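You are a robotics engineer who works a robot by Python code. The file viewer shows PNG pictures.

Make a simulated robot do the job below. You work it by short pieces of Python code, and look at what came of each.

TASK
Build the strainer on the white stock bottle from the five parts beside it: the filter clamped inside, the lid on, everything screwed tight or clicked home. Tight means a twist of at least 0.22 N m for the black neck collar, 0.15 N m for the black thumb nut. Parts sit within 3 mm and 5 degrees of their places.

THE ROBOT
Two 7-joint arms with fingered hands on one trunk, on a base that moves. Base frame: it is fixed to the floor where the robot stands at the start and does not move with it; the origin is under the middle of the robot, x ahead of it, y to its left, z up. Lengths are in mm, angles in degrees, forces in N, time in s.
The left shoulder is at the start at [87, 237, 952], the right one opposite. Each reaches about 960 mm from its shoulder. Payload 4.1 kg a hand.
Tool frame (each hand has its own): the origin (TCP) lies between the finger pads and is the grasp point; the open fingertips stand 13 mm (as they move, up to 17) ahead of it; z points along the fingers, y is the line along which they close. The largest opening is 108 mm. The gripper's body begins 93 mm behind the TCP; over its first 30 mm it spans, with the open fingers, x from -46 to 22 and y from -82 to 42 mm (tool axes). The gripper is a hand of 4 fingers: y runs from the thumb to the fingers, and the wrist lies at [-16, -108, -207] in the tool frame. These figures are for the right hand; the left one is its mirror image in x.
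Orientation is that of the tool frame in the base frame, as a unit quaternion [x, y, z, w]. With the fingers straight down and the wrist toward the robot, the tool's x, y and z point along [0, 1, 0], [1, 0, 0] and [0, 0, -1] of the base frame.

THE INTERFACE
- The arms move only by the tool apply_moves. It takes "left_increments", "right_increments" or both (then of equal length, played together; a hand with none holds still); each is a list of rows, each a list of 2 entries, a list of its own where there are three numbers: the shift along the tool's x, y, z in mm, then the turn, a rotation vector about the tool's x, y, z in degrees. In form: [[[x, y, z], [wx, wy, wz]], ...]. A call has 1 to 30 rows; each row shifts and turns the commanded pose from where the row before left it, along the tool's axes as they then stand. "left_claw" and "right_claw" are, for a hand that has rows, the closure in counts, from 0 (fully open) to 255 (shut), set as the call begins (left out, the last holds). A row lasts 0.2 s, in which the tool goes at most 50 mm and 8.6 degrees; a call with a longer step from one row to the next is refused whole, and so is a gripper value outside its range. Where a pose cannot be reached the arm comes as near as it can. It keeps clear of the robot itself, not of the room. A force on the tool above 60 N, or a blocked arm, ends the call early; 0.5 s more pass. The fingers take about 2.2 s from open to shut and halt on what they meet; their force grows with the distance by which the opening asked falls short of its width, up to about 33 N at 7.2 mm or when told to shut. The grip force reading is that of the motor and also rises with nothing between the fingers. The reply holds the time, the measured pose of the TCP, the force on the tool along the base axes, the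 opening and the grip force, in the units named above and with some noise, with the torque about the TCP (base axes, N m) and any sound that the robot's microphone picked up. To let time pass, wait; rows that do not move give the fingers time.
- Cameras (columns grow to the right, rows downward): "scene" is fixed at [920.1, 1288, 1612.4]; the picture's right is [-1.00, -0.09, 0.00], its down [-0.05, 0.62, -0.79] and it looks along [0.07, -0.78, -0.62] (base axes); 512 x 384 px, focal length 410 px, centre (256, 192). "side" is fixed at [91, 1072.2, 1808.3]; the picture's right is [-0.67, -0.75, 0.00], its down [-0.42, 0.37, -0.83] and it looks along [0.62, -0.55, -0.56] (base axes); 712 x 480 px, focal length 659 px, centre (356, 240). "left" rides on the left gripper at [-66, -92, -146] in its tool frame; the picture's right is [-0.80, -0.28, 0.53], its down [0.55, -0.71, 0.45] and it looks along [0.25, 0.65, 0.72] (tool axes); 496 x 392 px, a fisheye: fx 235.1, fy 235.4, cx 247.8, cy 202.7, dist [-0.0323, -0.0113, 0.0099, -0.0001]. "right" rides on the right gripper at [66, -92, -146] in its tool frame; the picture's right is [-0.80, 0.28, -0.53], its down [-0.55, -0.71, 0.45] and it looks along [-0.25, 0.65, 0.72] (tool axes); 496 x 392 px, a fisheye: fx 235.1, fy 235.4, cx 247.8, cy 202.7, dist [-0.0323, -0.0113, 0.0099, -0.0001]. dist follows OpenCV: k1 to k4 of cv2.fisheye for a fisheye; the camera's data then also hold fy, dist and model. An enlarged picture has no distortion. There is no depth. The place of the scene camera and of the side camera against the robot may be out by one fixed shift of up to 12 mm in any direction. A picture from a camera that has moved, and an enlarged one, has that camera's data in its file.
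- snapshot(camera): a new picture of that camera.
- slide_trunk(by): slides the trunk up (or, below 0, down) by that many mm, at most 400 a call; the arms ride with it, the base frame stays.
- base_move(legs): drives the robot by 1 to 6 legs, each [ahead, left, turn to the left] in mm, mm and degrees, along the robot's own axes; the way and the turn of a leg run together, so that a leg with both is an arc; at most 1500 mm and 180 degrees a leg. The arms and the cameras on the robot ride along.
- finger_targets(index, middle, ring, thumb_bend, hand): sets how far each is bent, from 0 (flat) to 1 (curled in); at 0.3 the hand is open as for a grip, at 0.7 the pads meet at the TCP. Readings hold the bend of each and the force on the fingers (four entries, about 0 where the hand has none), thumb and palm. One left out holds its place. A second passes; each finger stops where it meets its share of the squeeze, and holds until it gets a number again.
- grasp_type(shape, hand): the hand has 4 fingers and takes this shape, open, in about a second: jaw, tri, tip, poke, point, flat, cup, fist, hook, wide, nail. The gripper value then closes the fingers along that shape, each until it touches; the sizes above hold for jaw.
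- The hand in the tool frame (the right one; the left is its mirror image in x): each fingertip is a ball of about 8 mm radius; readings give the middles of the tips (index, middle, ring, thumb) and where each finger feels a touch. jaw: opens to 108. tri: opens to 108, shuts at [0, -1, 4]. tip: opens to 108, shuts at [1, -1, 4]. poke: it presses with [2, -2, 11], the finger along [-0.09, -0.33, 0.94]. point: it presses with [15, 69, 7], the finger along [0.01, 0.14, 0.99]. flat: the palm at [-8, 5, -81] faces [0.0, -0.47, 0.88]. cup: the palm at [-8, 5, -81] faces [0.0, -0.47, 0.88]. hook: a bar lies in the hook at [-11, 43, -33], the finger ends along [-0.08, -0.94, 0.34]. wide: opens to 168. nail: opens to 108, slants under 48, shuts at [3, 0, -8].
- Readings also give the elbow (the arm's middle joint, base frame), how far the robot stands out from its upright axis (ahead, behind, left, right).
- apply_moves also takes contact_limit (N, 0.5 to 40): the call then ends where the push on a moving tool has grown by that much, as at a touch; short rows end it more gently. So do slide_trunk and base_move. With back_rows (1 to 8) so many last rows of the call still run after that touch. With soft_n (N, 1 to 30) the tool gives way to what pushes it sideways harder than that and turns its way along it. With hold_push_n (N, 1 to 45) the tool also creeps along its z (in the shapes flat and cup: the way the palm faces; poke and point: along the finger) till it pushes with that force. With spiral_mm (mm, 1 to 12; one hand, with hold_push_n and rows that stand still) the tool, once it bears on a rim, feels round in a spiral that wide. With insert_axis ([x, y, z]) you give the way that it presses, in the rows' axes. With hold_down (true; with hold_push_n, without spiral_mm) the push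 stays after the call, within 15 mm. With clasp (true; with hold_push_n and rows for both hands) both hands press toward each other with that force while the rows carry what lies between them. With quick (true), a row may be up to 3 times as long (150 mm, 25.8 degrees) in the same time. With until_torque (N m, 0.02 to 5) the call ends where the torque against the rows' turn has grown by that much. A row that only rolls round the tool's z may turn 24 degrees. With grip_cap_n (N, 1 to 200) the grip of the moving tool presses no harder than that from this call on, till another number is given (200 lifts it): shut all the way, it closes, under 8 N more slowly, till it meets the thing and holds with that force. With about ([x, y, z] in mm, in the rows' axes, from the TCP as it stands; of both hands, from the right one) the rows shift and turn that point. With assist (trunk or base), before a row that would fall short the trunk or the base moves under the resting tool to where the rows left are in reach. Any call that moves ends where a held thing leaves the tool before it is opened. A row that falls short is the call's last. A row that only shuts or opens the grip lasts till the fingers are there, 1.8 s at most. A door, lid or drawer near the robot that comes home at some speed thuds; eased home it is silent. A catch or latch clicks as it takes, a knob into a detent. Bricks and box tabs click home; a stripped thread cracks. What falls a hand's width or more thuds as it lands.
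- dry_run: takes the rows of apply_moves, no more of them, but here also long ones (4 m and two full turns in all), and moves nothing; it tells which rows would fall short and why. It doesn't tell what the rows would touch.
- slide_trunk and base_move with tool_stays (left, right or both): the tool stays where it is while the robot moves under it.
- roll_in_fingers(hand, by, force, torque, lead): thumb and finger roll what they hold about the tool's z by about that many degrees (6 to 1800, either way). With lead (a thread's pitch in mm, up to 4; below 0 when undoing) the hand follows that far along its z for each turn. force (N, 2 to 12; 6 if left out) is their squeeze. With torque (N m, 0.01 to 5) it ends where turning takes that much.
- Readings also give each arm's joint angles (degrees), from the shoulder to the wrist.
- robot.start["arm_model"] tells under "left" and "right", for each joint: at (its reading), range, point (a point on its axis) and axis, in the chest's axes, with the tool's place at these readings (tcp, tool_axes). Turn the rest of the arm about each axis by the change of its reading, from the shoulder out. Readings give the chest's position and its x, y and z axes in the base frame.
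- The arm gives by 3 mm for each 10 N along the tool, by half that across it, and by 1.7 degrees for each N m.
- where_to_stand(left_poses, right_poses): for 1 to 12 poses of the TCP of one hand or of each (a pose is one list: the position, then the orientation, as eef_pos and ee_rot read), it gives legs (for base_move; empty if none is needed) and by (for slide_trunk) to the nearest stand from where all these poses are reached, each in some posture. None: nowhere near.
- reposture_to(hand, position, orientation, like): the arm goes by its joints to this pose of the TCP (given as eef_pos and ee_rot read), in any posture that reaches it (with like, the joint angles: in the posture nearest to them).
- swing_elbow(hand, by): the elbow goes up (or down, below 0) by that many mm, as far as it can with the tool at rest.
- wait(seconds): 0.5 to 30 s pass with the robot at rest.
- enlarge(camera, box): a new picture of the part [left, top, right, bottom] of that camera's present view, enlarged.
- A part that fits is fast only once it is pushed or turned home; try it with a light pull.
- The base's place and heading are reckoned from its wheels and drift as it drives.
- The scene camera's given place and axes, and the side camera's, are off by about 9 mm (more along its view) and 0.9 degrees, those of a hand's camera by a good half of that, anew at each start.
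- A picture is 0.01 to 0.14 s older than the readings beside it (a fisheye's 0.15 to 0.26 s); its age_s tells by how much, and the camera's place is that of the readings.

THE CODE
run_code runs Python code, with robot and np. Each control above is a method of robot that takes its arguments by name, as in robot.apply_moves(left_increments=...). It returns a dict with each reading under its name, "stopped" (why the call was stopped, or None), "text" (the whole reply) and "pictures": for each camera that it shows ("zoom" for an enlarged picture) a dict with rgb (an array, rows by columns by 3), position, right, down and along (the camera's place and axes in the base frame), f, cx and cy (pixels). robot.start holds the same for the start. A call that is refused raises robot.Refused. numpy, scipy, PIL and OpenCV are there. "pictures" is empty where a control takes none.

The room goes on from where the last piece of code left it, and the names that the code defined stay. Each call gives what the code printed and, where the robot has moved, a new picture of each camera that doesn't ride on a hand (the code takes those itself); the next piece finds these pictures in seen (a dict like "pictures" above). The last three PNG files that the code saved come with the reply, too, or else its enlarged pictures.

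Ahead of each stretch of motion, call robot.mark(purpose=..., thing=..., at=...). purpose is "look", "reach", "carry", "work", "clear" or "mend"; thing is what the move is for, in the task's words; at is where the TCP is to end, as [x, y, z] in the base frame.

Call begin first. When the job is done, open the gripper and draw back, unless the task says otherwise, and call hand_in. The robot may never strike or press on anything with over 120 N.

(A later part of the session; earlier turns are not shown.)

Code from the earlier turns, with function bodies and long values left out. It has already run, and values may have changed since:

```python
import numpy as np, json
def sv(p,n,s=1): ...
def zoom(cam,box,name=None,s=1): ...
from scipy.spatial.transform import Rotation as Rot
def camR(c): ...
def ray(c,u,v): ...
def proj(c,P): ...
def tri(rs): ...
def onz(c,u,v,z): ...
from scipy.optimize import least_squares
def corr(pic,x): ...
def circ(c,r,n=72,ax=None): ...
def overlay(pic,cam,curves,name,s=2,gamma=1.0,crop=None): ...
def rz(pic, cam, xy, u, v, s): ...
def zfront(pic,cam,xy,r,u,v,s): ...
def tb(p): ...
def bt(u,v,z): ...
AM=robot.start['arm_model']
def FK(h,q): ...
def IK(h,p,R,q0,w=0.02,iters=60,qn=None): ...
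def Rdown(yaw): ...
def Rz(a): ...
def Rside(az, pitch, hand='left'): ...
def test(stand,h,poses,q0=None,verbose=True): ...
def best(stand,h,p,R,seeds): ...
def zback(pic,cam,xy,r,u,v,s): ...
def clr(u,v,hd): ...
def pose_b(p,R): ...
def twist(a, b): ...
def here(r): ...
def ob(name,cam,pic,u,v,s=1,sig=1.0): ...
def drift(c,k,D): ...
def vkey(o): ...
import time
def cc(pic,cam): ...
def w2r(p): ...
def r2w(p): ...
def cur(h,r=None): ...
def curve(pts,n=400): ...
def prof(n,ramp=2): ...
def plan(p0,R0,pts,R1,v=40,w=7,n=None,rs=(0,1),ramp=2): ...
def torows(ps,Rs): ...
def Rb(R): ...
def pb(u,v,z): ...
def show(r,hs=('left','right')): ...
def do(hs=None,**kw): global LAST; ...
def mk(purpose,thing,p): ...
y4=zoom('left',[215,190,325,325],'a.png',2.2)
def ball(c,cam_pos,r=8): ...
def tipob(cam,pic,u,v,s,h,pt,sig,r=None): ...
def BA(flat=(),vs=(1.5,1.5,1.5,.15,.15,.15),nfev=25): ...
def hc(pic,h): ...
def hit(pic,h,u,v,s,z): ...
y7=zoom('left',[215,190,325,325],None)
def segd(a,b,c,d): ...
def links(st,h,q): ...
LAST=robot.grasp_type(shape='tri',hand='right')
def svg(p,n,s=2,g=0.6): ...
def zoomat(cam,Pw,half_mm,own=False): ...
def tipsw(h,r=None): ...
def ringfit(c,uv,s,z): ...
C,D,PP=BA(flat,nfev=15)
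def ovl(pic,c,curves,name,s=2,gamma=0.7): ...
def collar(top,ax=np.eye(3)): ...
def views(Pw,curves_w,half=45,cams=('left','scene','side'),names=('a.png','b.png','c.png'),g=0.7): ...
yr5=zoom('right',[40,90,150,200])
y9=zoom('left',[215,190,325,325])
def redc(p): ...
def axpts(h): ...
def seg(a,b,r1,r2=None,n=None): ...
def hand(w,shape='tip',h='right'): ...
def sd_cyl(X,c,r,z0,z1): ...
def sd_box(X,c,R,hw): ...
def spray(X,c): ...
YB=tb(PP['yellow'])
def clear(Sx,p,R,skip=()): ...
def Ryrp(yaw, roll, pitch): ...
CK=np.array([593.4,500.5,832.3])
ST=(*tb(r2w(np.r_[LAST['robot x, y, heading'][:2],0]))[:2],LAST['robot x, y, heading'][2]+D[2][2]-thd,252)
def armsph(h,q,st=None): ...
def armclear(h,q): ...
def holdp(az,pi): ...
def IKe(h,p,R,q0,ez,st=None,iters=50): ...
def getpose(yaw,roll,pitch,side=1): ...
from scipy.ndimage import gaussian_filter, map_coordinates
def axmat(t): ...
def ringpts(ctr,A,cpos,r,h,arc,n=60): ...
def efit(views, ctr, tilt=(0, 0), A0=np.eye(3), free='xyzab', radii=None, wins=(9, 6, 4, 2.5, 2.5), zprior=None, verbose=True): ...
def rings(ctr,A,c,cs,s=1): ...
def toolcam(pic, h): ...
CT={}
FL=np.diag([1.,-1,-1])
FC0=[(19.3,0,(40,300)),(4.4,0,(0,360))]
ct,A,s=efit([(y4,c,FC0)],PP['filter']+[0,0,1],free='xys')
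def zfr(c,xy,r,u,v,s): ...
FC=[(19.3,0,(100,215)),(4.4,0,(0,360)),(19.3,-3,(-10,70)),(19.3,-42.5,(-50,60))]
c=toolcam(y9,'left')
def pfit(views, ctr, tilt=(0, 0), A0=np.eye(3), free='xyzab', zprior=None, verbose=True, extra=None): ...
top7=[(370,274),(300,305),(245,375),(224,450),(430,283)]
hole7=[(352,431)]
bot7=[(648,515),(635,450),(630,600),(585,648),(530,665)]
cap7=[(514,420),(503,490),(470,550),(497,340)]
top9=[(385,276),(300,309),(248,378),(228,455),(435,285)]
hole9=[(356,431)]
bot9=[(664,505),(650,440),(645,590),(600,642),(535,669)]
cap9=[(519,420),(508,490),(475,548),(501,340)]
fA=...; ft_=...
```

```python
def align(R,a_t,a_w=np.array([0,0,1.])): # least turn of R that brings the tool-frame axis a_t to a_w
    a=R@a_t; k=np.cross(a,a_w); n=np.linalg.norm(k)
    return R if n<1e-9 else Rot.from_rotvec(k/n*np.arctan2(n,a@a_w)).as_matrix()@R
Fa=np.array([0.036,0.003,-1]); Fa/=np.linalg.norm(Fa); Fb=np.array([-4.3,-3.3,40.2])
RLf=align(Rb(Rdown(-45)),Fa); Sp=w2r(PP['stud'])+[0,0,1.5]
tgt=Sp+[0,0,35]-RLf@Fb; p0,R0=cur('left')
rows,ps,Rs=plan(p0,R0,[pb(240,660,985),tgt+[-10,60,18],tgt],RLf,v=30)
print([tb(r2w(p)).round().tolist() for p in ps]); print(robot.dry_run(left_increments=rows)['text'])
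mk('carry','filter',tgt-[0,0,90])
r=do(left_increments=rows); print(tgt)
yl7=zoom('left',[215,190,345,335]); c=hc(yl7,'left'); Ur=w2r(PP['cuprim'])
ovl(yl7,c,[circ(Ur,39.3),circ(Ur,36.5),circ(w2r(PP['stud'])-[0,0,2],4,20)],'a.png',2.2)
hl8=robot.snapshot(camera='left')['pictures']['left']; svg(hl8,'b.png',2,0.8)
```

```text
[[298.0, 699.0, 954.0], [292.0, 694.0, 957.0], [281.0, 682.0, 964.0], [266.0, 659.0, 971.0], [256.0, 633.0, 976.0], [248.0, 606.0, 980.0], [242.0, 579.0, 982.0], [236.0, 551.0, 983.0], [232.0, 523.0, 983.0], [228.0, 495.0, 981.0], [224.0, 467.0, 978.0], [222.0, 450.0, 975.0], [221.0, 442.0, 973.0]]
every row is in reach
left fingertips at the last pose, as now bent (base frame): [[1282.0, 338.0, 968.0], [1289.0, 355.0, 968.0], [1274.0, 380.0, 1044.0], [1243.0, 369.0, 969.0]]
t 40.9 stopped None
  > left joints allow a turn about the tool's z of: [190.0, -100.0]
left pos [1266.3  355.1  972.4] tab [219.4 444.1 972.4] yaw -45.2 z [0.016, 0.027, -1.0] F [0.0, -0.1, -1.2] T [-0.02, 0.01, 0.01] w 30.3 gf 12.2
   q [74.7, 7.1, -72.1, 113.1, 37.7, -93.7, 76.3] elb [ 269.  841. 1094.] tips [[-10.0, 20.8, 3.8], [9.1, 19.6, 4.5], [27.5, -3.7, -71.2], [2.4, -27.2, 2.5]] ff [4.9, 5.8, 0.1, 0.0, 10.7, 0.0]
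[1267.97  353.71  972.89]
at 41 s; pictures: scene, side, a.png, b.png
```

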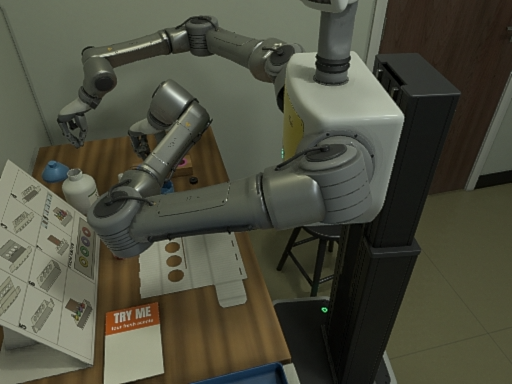

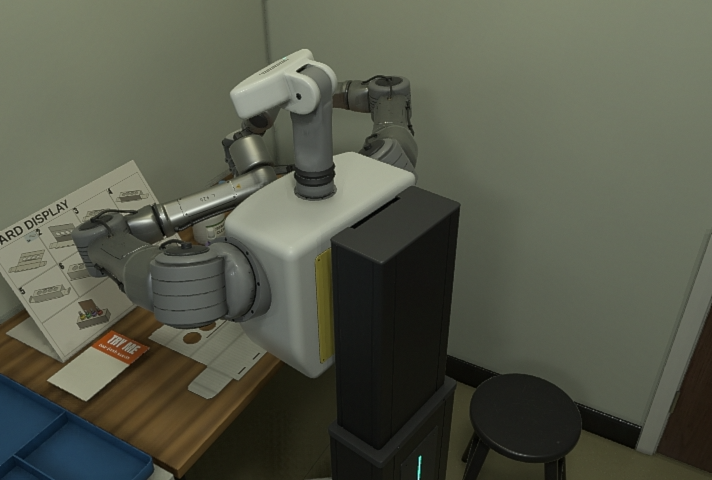

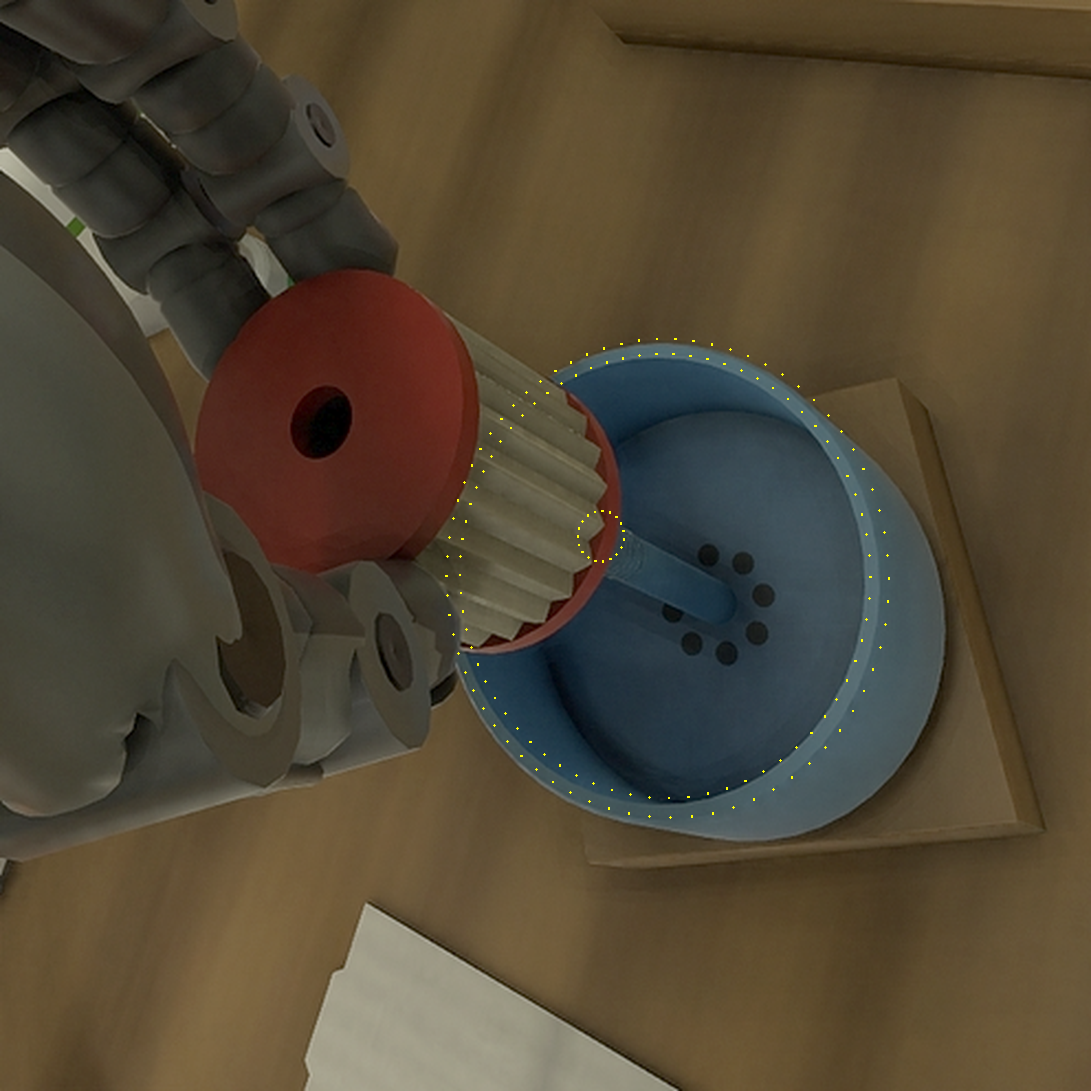

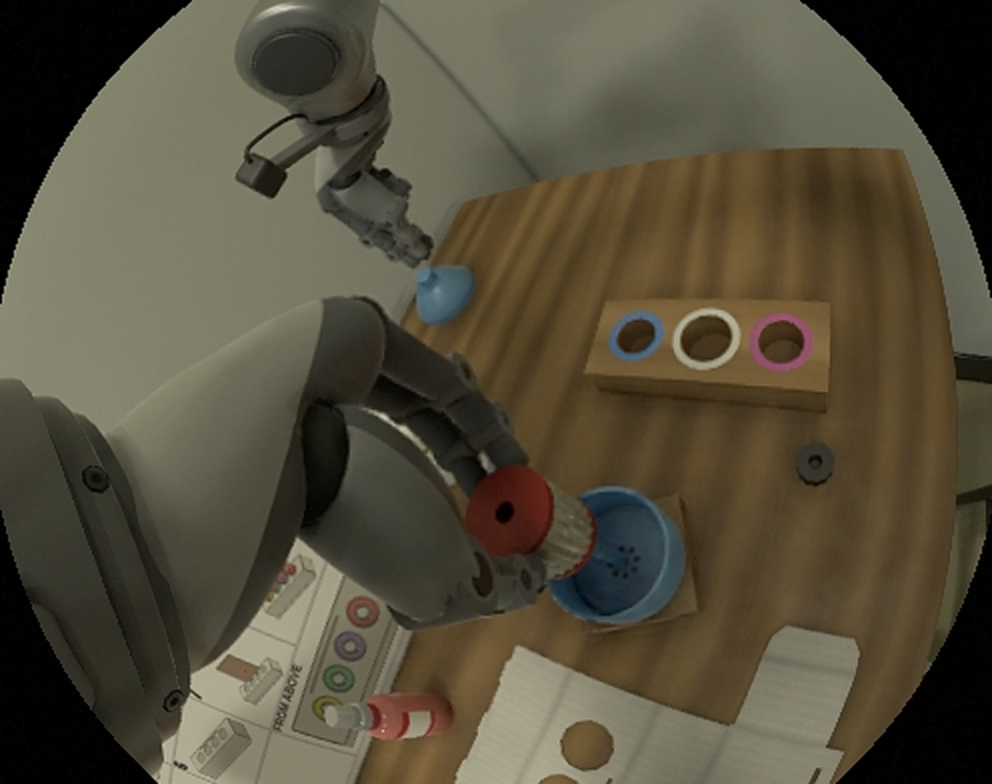

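```python
c=hc(yl7,'left')
rimo=[(660,343),(600,353),(740,360),(815,415),(868,510),(878,610),(840,725),(760,797),(680,815),(590,806),(510,757),(465,685)]
rimi=[(660,358),(600,368),(740,375),(810,430),(858,520),(863,610),(826,718),(752,784),(675,801),(598,792),(520,742),(478,680)]
ct,A,s,_=pfit([(c,2.2,[(39.3,0,rimo),(36.6,0,rimi)])],Ur,free='xyz')
CUP=[(39.3,0,(0,360)),(36.6,0,(0,360))]
ct2,A,s=efit([(yl7,c,[(39.3,0,(-170,120)),(36.6,0,(-170,120))])],ct,free='xys',wins=(2,1.5)); 
ct3,A,s,_=pfit([(c,2.2,[(39.3,0,rimo),(36.6,0,rimi)])],Ur,free='xys')
print(Ur,'floor centre ray', onz(c,717.5/2.2,603.5/2.2,838.5))
p0,R0=cur('left'); Uc=(ct+ct3)/2
tgt=Uc+[0,0,23+4]-RLf@Fb
rows,ps,Rs=plan(p0,R0,[tgt+[0,0,12],tgt],RLf,v=9)
r=do(left_increments=rows); print(tgt)
yl8=zoom('left',[215,190,345,335]); c=toolcam(yl8,'left')
# where the rim would be if the cup were centred under the filter
p,R=cur('left'); dz=(p+R@Fb)[2]-Uc[2]; A_=align(np.eye(3),np.array([0,0,1.]),-R.T@[0,0,1.]); ctr=Fb-dz*(R.T@[0,0,1.])
ovl(yl8,c,[circ(ctr,39.3,90,A_),circ(ctr,36.6,90,A_),circ(Fb,19.6,60,A_)],'a.png',2.2)
```

```text
fit [1264.2   353.72  874.06    0.      0.      1.      0.  ] rms mm 0.3
fit [1264.33  353.93  874.06    0.      0.      1.01] med 0.25
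fit [1263.89  353.66  874.74    0.      0.      1.      0.  ] rms mm 0.3
[1263.53  352.51  874.74] floor centre ray [1263.86  353.83  838.5 ]
t 42.6 stopped None
  > left joints allow a turn about the tool's z of: [190.0, -100.0]
left pos [1268.9  355.6  943.2] tab [222.02 443.7  943.2 ] yaw -44.7 z [0.019, 0.033, -0.999] F [-0.6, -0.2, -1.3] T [0.0, 0.01, 0.02] w 30.8 gf 12.4
   q [73.1, 7.1, -75.5, 111.4, 34.8, -91.2, 77.1] elb [ 266.  842. 1082.] tips [[-10.0, 20.8, 3.8], [9.1, 19.6, 4.5], [27.5, -3.7, -71.2], [2.4, -27.2, 2.5]] ff [5.1, 5.8, 0.0, 0.0, 10.7, 0.0]
[1268.14  354.9   941.74]
at 43 s; pictures: scene, side, a.png
```

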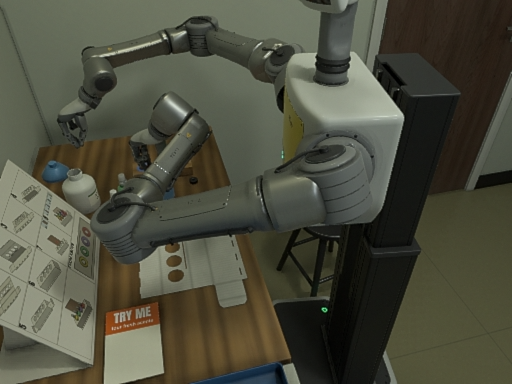

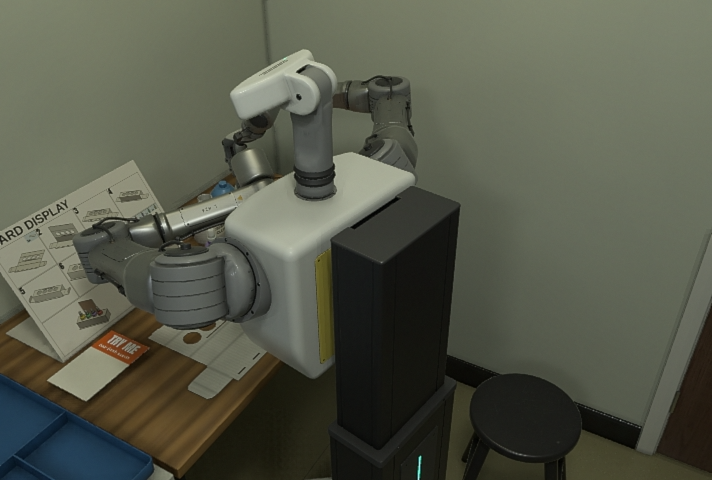

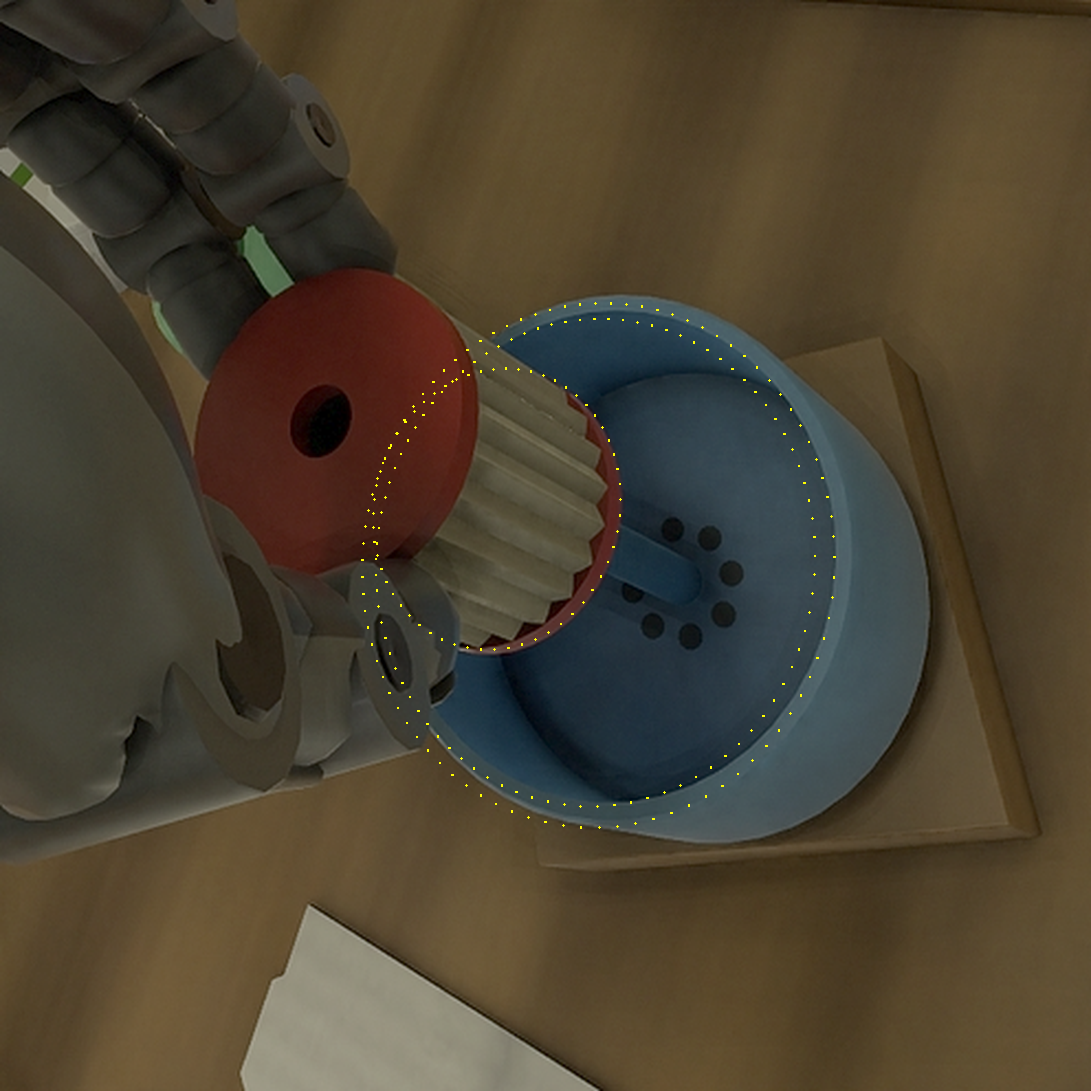

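```python
c=toolcam(yl8,'left'); up=R.T@[0,0,1.]; A_=align(FL,np.array([0,0,1.]),up)
ct,A,s=efit([(yl8,c,[(39.5,0,(-170,120)),(36.8,0,(-170,120))])],ctr+[-2.5,0.5,0],A0=A_,free='xyz',wins=(3,2,1.5))
ovl(yl8,c,rings(ct,A,c,CUP),'a.png',2.2)
d=R@(ct-Fb); print('cup minus filter bottom (base axes)',d,'rim in robot frame',p+R@ct)
ch=hc(yl8,'left'); ct2,A,s=efit([(yl8,ch,[(39.5,0,(-170,120)),(36.8,0,(-170,120))])],p+R@ct,free='xyz',wins=(3,2,1.5))
print('cam in tool',R.T@(yl8['position']-p), Rot.from_matrix((R@CT['left'][1]).T@camR(yl8)).as_rotvec(degrees=True))
print(tri([ray(hc(yl7,'left'),717.5/2.2,603.5/2.2),ray(ch,681/2.2,582/2.2)]), onz(ch,681/2.2,582/2.2,838.5))
```

```text
fit [-8.11 -3.68 68.41  0.    0.    1.  ] med 0.29
cup minus filter bottom (base axes) [ -1.42  -2.34 -28.33] rim in robot frame [1263.43  352.12  874.52]
fit [1264.22  352.71  873.99    0.      0.      1.  ] med 0.25
cam in tool [ -65.46  -91.17 -145.49] [-0.09 -0.02  0.08]
(array([1271.94,  355.01,  818.14]), [0.5, 0.5]) [1263.67  352.58  838.5 ]
at 43 s; pictures: a.png
```

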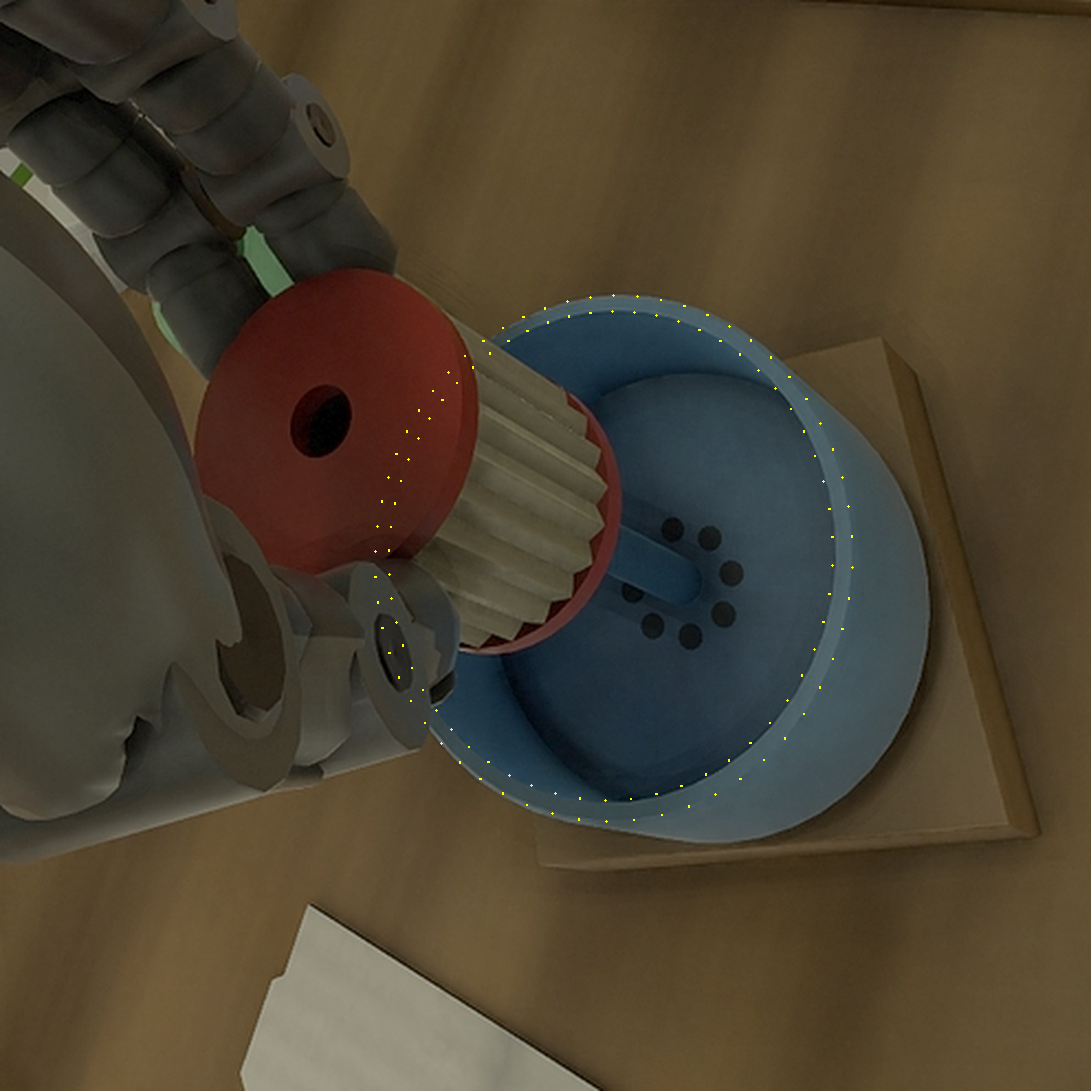

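```python
def rowsw(R,steps): return [[[float(x) for x in R.T@np.array(s,float)],[0,0,0]] for s in steps]
p0,R0=cur('left')
mk('work','filter',p0+[-1.5,-2.5,-57])
r=do(left_increments=rowsw(R0,[(-1.6,-2.6,-1),(0,0,-2),(0,0,-3),(0,0,-3)]+[(0,0,-4.8)]*10),contact_limit=3)
yl9=zoom('left',[200,160,345,335]); svg(yl9,'a.png',2.2,0.7)
```

```text
t 45.9 stopped None
  > left joints allow a turn about the tool's z of: [150.0, -100.0]
left pos [1267.5  351.9  884.2] tab [219.46 440.68 884.2 ] yaw -44.7 z [0.022, 0.033, -0.999] F [0.5, 0.7, 0.3] T [0.05, -0.01, 0.0] w 30.9 gf 11.8
   q [68.3, 6.0, -80.8, 107.7, 28.8, -86.8, 77.5] elb [ 254.  846. 1049.] tips [[-10.0, 20.8, 3.8], [9.1, 19.6, 4.5], [27.5, -3.7, -71.2], [2.4, -27.5, 3.7]] ff [4.9, 5.8, 0.1, 0.1, 10.5, 0.0]
at 46 s; pictures: scene, side, a.png
```

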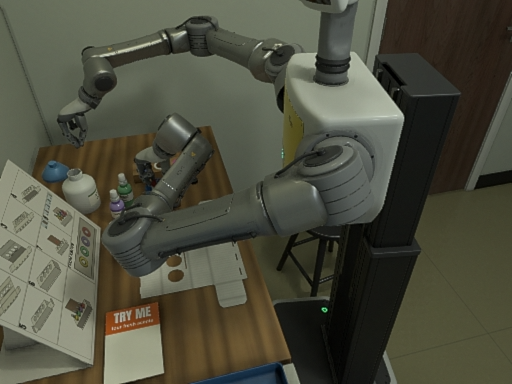

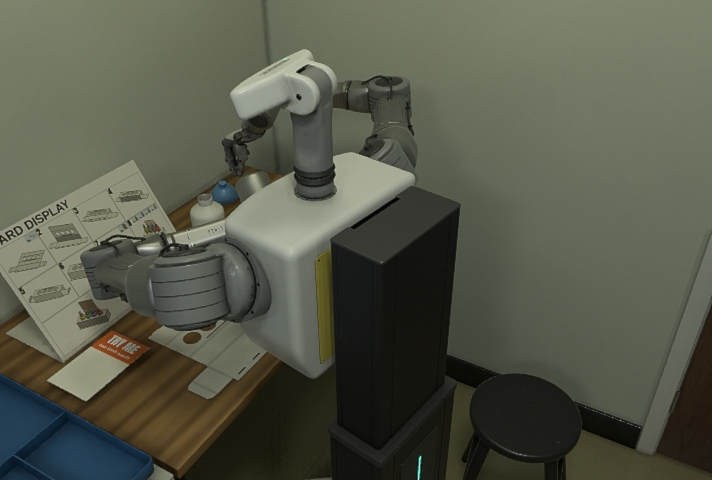

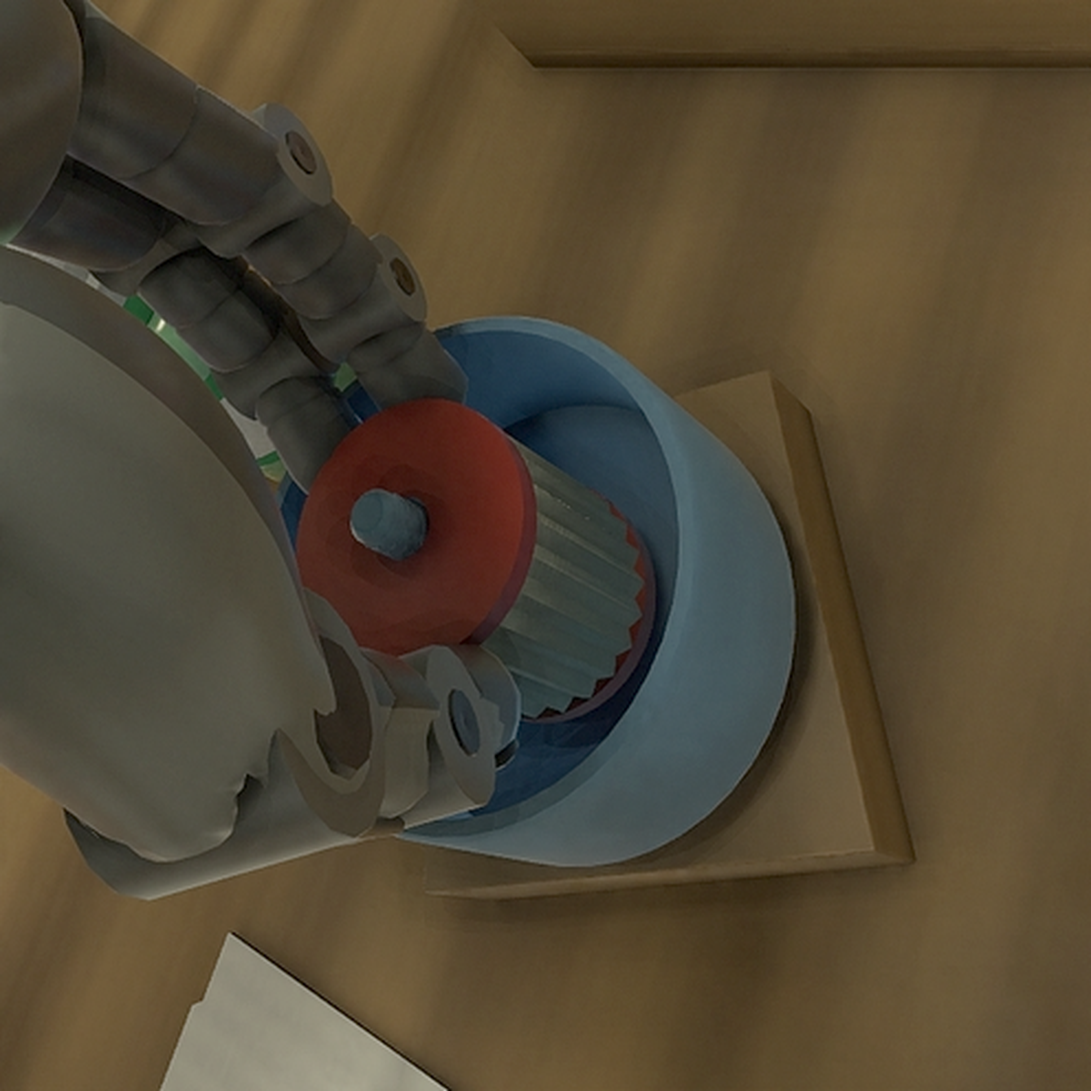

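```python
qR=LAST['right_joint angles']; qL=LAST['left_joint angles']
def armbest(h,p,R,seeds,ezs):
    out=[]
    for s_ in seeds:
        for ez in ezs:
            q,e,el=IKe(h,p,R,s_,ez,iters=30); rg=np.array(AM[h]['range'])
            if e<1.5: out.append((round(min((q-rg[:,0]).min(),(rg[:,1]-q).min())),armclear(h,q),q.round(),el.round()))
    return out
# collar pinch without the yellow bottle
H=np.vstack([hand(18,'tip'),hand(4,'tip')]); res=[]
for yaw in range(-35,11,5):
  for roll in range(12,45,4):
    for pitch in range(-12,17,4):
        p,R=getpose(yaw,roll,pitch,-1); c_=clear(H,p,R,skip=('table','mint','violet','berry','cup','rack','lid','yellow')); k=min(c_,key=c_.get)
        res.append((c_[k],k,yaw,roll,pitch,{a:round(b) for a,b in c_.items()}))
for r_ in sorted(res,key=lambda r_:-r_[0])[:8]:
    p,R=getpose(*r_[2:5],-1); print(r_[2:],armbest('right',p,R,[qR],[1120])[:1])
print('yellow by its neck')
H=np.vstack([hand(36,'tri'),hand(20,'tri')]); res=[]
for yaw in range(-40,1,10):
  for roll in range(0,31,10):
    for pitch in range(0,31,10):
        R=Ryrp(yaw,roll,pitch); p=np.r_[YB[:2],884]-R@[0,0,4]; c_=clear(H,p,R,skip=('table','mint','violet','berry','cup','rack','lid','yellow')); k=min(c_,key=c_.get)
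        res.append((c_[k],k,yaw,roll,pitch,{a:round(b) for a,b in c_.items()}))
for r_ in sorted(res,key=lambda r_:-r_[0])[:10]:
    R=Ryrp(*r_[2:5]); print(r_[2:],armbest('right',np.r_[YB[:2],884]-R@[0,0,4],R,[qR],[1150])[:1])
ovl(yr5,cc(yr5,'right'),[circ(np.r_[PP['yellow'][:2],z],r_) for z,r_ in [(914,8),(896,8.5),(890,11),(881,11),(874,10),(862,19)]],'a.png',2.2)
```

```text
(10, 12, 12, {'wall': 15, 'poster': 20, 'white': 15}) [(3, ('white', 23), array([  68.,   41.,  -83.,   56.,  -86.,   18., -169.]), array([ 153.,  286., 1120.]))]
(0, 20, 8, {'wall': 15, 'poster': 19, 'white': 14}) [(19, ('white', 26), array([  68.,   40.,  -83.,   56.,  -90.,   21., -153.]), array([ 154.,  288., 1120.]))]
(-10, 24, 4, {'wall': 13, 'poster': 13, 'white': 19}) [(38, ('white', 32), array([  68.,   40.,  -80.,   57., -102.,   25., -134.]), array([ 156.,  291., 1120.]))]
(5, 12, 8, {'wall': 13, 'poster': 12, 'white': 28}) [(15, ('poster', 37), array([  68.,   39.,  -79.,   56.,  -98.,   26., -157.]), array([ 158.,  294., 1120.]))]
(5, 16, 8, {'wall': 12, 'poster': 21, 'white': 20}) [(7, ('white', 27), array([  68.,   40.,  -83.,   54.,  -85.,   22., -165.]), array([ 156.,  292., 1120.]))]
(-15, 28, 4, {'wall': 17, 'poster': 12, 'white': 14}) [(52, ('white', 27), array([  68.,   41.,  -79.,   59., -110.,   25., -120.]), array([ 153.,  287., 1120.]))]
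(5, 20, 8, {'wall': 12, 'poster': 22, 'white': 12}) []
(5, 16, 12, {'wall': 19, 'poster': 18, 'white': 12}) [(17, ('white', 23), array([  68.,   41.,  -82.,   57.,  -94.,   18., -155.]), array([ 151.,  284., 1120.]))]
yellow by its neck
(-40, 30, 10, {'wall': 33, 'poster': 35, 'white': 29}) [(16, ('violet', 70), array([  70.,   47.,  -74.,   79., -148.,   53.,  -68.]), array([ 138.,  258., 1150.]))]
(-40, 30, 0, {'wall': 28, 'poster': 35, 'white': 35}) [(34, ('white', 82), array([  69.,   48.,  -71.,   72., -130.,   46.,  -85.]), array([ 134.,  253., 1150.]))]
(-20, 20, 20, {'wall': 29, 'poster': 40, 'white': 28}) [(10, ('violet', 62), array([  69.,   49.,  -74.,   81., -154.,   45.,  -83.]), array([ 130.,  248., 1150.]))]
(0, 0, 20, {'wall': 27, 'poster': 34, 'white': 42}) [(21, ('white', 73), array([  69.,   48.,  -72.,   77., -143.,   38., -121.]), array([ 131.,  248., 1150.]))]
(0, 10, 20, {'wall': 27, 'poster': 52, 'white': 35}) [(30, ('white', 63), array([  68.,   50.,  -74.,   74., -134.,   28., -121.]), array([ 122.,  239., 1150.]))]
(-10, 10, 20, {'wall': 27, 'poster': 39, 'white': 37}) [(17, ('white', 70), array([  69.,   48.,  -73.,   79., -147.,   41., -103.]), array([ 130.,  248., 1150.]))]
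(-30, 20, 10, {'wall': 27, 'poster': 34, 'white': 44}) [(23, ('poster', 77), array([  70.,   46.,  -71.,   75., -141.,   51.,  -90.]), array([ 141.,  261., 1150.]))]
(-30, 30, 10, {'wall': 29, 'poster': 47, 'white': 26}) [(22, ('white', 68), array([  68.,   49.,  -73.,   77., -142.,   42.,  -80.]), array([ 127.,  244., 1150.]))]
(-20, 30, 10, {'wall': 26, 'poster': 58, 'white': 26}) [(36, ('white', 62), array([  68.,   50.,  -74.,   72., -128.,   30.,  -99.]), array([ 121.,  237., 1150.]))]
(-20, 20, 10, {'wall': 25, 'poster': 46, 'white': 41}) [(32, ('white', 79), array([  69.,   48.,  -72.,   72., -132.,   41., -104.]), array([ 132.,  250., 1150.]))]
at 46 s; pictures: a.png
```

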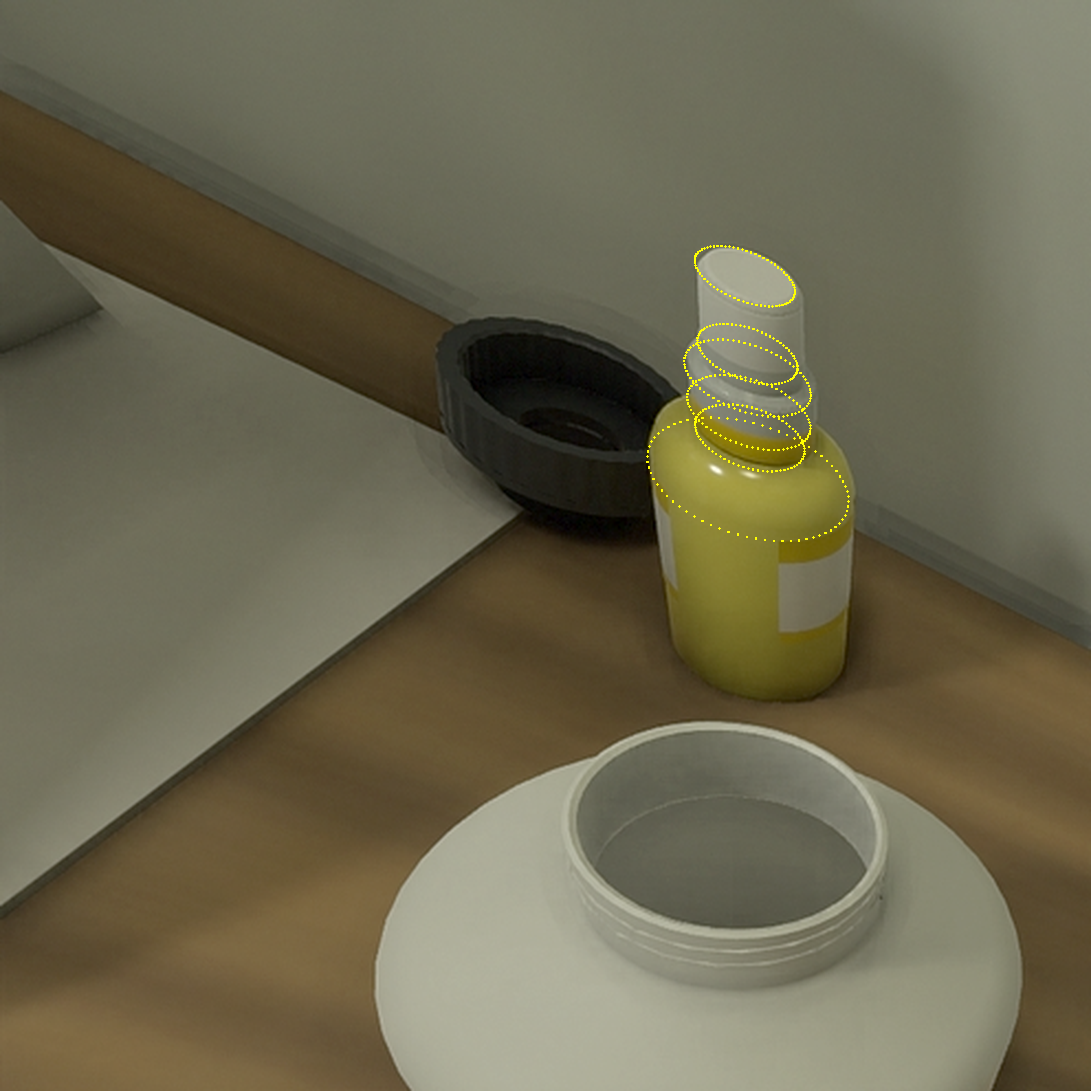

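```python
pc,Rc_=getpose(-3,20,7,-1); a_t=Rc_.T@[0,0,-1.]; k_t=Rc_.T@(CK-pc); print(a_t,k_t)
def frame(az,el,ro):  # z = collar axis a (open end -> boss); ro=0: y horizontal, away from the robot; ro>0: y turned up
    a=np.array([np.cos(np.radians(az))*np.cos(np.radians(el)),np.sin(np.radians(az))*np.cos(np.radians(el)),np.sin(np.radians(el))])
    y0=np.cross(a,[0,0,1.]); y0/=np.linalg.norm(y0); up=np.cross(y0,a); y=np.cos(np.radians(ro))*y0+np.sin(np.radians(ro))*up
    return np.c_[np.cross(y,a),y,a]
yk=k_t-a_t*(k_t@a_t); yk/=np.linalg.norm(yk); Fk=np.c_[np.cross(yk,a_t),yk,a_t]
def Rpose(P_,az,el,ro): R=frame(az,el,ro)@Fk.T; return np.array(P_,float)-R@k_t,R
def Lpose(P_,az,el,ro,back=0): F_=frame(az,el,ro); return np.array(P_,float)+(15+back)*F_[:,2],F_@np.diag([-1.,1,-1])
HR=hand(4,'tip'); HL=hand(64,'tri','left')
def quick(h,p,R,q0):
    u,v,hd,by=ST; Rc=Rz(hd); c0=np.array([u,v,943+by])+Rc@[4,0,0]; rg=np.array(AM[h]['range'])
    q,e,pts=IK(h,Rc.T@(p-c0),Rc.T@R,q0,iters=32); return e,round(min((q-rg[:,0]).min(),(rg[:,1]-q).min())),q.round(),(Rc@pts[3]+c0).round()
t0=time.time()
for P_ in [(250,560,1000),(330,330,1050)]:
  for az,el in [(90,0),(120,0),(120,-25),(90,-25),(150,-20)]:
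    print(P_,az,el)
    for ro in(-60,-30,0,30,60):
        pR,RR=Rpose(P_,az,el,ro); pL,RL=Lpose(P_,az,el,ro); a_=quick('right',pR,RR,qR); b_=quick('left',pL,RL,qL)
        print(f'  {ro:4d} R e{a_[0]:4.0f} m{a_[1]:3d} c{min(clear(HR,pR,RR).values()):4.0f}',a_[2].astype(int),int(a_[3][2]),f'| L e{b_[0]:4.0f} m{b_[1]:3d} c{min(clear(HL,pL,RL).values()):4.0f}',b_[2].astype(int),int(b_[3][2]))
print(time.time()-t0)
```

```text
[-0.34 -0.11  0.93] [ 2.2  22.24  0.24]
(250, 560, 1000) 90 0
   -60 R e   0 m 15 c  60 [ 42  81 -58 129 -96  18 -38] 1170 | L e   0 m  6 c  34 [ 13   0 -35 138  23 -89 139] 829
   -30 R e   0 m 18 c  40 [  14   69  -47  126  -73   -3 -105] 1051 | L e   0 m  8 c  42 [  7   6 -44 136   5 -64 120] 818
     0 R e   0 m 15 c  24 [  -9   12   -3  113  -73   47 -157] 821 | L e   0 m 17 c  49 [  4  12 -48 127 -11 -33 111] 819
    30 R e  71 m  3 c -26 [   6  -20   31   95  -79   92 -169] 835 | L e   0 m 29 c  56 [  2  11 -44 115 -26  -2 101] 817
    60 R e 174 m  3 c -45 [  22  -20   41   74  -73  110 -169] 861 | L e   0 m 31 c  42 [  4   8 -38 104 -30  26  83] 817
(250, 560, 1000) 120 0
   -60 R e   0 m 33 c  58 [  36   70  -50  111  -52   49 -102] 1103 | L e   0 m  5 c  48 [ -3 -18 -52 132 -25 -84 147] 838
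   -30 R e   0 m 37 c  45 [  14   53  -29  107  -51   49 -134] 970 | L e   0 m 13 c  50 [ -6 -10 -57 126 -44 -64 139] 824
     0 R e   0 m 14 c   7 [   6   21   -6   95  -58   73 -158] 842 | L e   0 m 23 c  68 [ -3   0 -57 118 -66 -48 143] 813
    30 R e  32 m  3 c -20 [  17  -10   26   78  -72  108 -169] 839 | L e   0 m 18 c  73 [ 14  16 -65 111 -84 -54 154] 835
    60 R e 174 m  3 c -65 [  29  -12   29   55  -62  112 -169] 874 | L e   0 m 20 c  42 [ 31  27 -76 106 -94 -62 152] 901
(250, 560, 1000) 120 -25
   -60 R e   0 m 25 c  89 [ 51  75 -56 119 -77  47 -83] 1173 | L e   0 m  7 c  30 [-20 -16 -48 128 -14 -41 141] 846
   -30 R e   0 m 29 c  74 [  24   67  -37  115  -64   40 -131] 1061 | L e  22 m  3 c  31 [-29 -20 -46 114 -42 -11 136] 871
     0 R e   0 m  9 c  55 [  11   31   -7  101  -68   71 -163] 879 | L e 120 m  3 c  35 [ 14  13 -66 102 -92 -61 169] 832
    30 R e  64 m  3 c  17 [  21    1   20   82  -79  109 -169] 847 | L e  79 m  3 c -12 [ 34  17 -84  92 -94 -87 169] 890
    60 R e 210 m  3 c -13 [  32    1   15   58  -67  112 -169] 884 | L e  18 m  3 c -42 [  43   19  -90   84 -102  -95  169] 930
(250, 560, 1000) 90 -25
   -60 R e   0 m  8 c  89 [  52   74  -50  136 -114   56  -21] 1172 | L e   0 m 11 c   9 [  1   2 -33 133  37 -56 128] 813
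   -30 R e   0 m  8 c  71 [  19   68  -26  136 -126   38  -54] 1060 | L e   0 m 17 c  10 [ -4   4 -42 127  17 -29 115] 812
     0 R e   0 m 23 c  63 [  -1   45  -17  121  -82   26 -145] 919 | L e   0 m 25 c  10 [ -6   2 -43 115  -1   0 104] 812
    30 R e  66 m  3 c  24 [   4   -3   19  104  -84   84 -169] 816 | L e   0 m 19 c -12 [ -5  -4 -39 101 -11  28  88] 814
    60 R e 169 m  3 c  14 [  19   -6   27   84  -79  105 -169] 842 | L e   0 m 17 c -42 [  2  -6 -35  88 -14  53  68] 818
(250, 560, 1000) 150 -20
   -60 R e   0 m 44 c  71 [  53   64  -57  100  -58   71 -122] 1134 | L e 163 m  3 c  49 [-34 -20 -55 109 -83 -33 169] 886
   -30 R e   0 m 22 c  48 [  34   51  -36   92  -54   78 -150] 1013 | L e 102 m  3 c  50 [  0 -10 -62  99 -89 -73 169] 824
     0 R e   3 m  3 c  30 [  27   26  -13   77  -60  101 -169] 905 | L e  55 m  3 c  53 [ 17  -4 -70  90 -92 -93 169] 834
    30 R e 126 m  3 c -19 [  33    9   -1   56  -60  112 -169] 895 | L e   0 m  5 c   4 [  22    1  -71   83 -103  -95  167] 843
    60 R e 394 m  3 c -42 [  52    4  -64   11    6  112 -169] 967 | L e   0 m 20 c -28 [  30    8  -77   82 -109  -95  145] 866
(330, 330, 1050) 90 0
   -60 R e   0 m 46 c 152 [  24   86  -37   98  -34   44 -107] 1175 | L e   0 m  9 c  71 [ 43 -14 -38  97  18 -74 150] 931
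   -30 R e   0 m 39 c 140 [   5   64  -11   97  -41   41 -133] 1023 | L e   0 m 10 c  82 [ 37 -13 -45  96  -2 -56 136] 905
     0 R e   0 m 16 c 109 [   9   29   14   86  -56   64 -156] 874 | L e   0 m 10 c  91 [ 31 -13 -46  88 -23 -31 125] 884
    30 R e  43 m  3 c  51 [  30    5   51   67  -74  100 -169] 877 | L e   5 m  3 c  48 [ 24 -20 -36  79 -30  -1  94] 879
    60 R e 183 m  3 c  19 [  40   13   41   37  -58  112 -169] 932 | L e   0 m  7 c  11 [ 31 -16 -37  70 -15  22  62] 890
(330, 330, 1050) 120 0
   -60 R e   0 m 32 c 150 [  44   73  -49   71  -35   83 -125] 1146 | L e 105 m  3 c  76 [ 36 -20 -45  90 -20 -79 169] 914
   -30 R e   0 m 26 c 141 [  27   61  -25   69  -34   81 -146] 1041 | L e  17 m  3 c  77 [ 38 -20 -55  84 -37 -73 169] 919
     0 R e   0 m  8 c 115 [  26   39   -2   58  -41   94 -164] 946 | L e   0 m  4 c  91 [ 35 -19 -57  77 -60 -62 161] 907
    30 R e  69 m  3 c  51 [  37   21   25   37  -55  112 -169] 939 | L e   0 m 12 c  50 [ 41 -11 -63  71 -75 -58 160] 917
    60 R e 280 m  3 c  19 [  52   28  -76   20   50  112 -169] 996 | L e   0 m 15 c  16 [ 51  -2 -71  68 -86 -58 157] 954
(330, 330, 1050) 120 -25
   -60 R e   0 m 45 c 152 [  47   81  -48   84  -51   70 -125] 1194 | L e 165 m  3 c  42 [ 14 -20 -43  86 -38 -38 169] 859
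   -30 R e   0 m 19 c 150 [  29   66  -22   76  -48   75 -153] 1077 | L e 206 m  3 c  37 [ 18 -20 -42  72 -83 -33 169] 864
     0 R e  16 m  3 c 143 [  31   39    9   59  -64  102 -169] 966 | L e 145 m  3 c  15 [ 37 -17 -58  60 -90 -59 169] 910
    30 R e 167 m  3 c 127 [  44   34    1   29  -52  112 -169] 1002 | L e 123 m  3 c -33 [ 49 -14 -69  47 -93 -76 169] 951
    60 R e 342 m  3 c 102 [  58   34  -93   18   46  112 -169] 1037 | L e  82 m  3 c -70 [ 58 -14 -79  34 -96 -86 169] 986
(330, 330, 1050) 90 -25
   -60 R e   0 m 40 c 150 [ 43  93 -50 104 -62  44 -88] 1241 | L e   0 m  7 c  36 [ 29 -16 -37  95  23 -43 141] 886
   -30 R e   0 m 41 c 148 [  11   80  -19  102  -51   34 -131] 1128 | L e  10 m  3 c  40 [ 22 -20 -40  87  -4 -21 132] 875
     0 R e   0 m 12 c 142 [  10   42   11   89  -65   63 -160] 926 | L e 118 m  3 c  22 [ 16 -20 -33  79   0   2  91] 861
    30 R e  73 m  3 c 132 [  28   19   38   69  -78  100 -169] 894 | L e  28 m  3 c -21 [ 27 -20 -40  68  24  30  55] 886
    60 R e 219 m  3 c 108 [  40   26   23   36  -61  112 -169] 966 | L e  20 m  3 c -26 [ 40 -20 -42  46  18  60  44] 927
(330, 330, 1050) 150 -20
   -60 R e   0 m 16 c 148 [  63   67  -61   58  -48   99 -153] 1184 | L e 372 m  3 c  65 [ 20 -20 -45  71 -70 -66 169] 870
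   -30 R e  17 m  3 c 131 [  51   53  -36   42  -50  112 -169] 1095 | L e 322 m  3 c  58 [ 37 -20 -52  54 -74 -84 169] 916
     0 R e 250 m  3 c 107 [  65   41 -135   15   48  112 -169] 1086 | L e 280 m  3 c  66 [ 48 -20 -60  38 -75 -95 169] 957
    30 R e 328 m  3 c  90 [  62   30 -139    9   77  112 -166] 1036 | L e 223 m  3 c  30 [  56  -20  -72   26  -75 -100  169] 983
    60 R e 388 m  3 c  40 [  65   28 -129   22   84  112 -169] 1050 | L e 110 m  3 c -11 [ 59 -20 -82  21 -80 -99 166] 993
3.4615020751953125
at 46 s; pictures: none, as the robot has not moved
```

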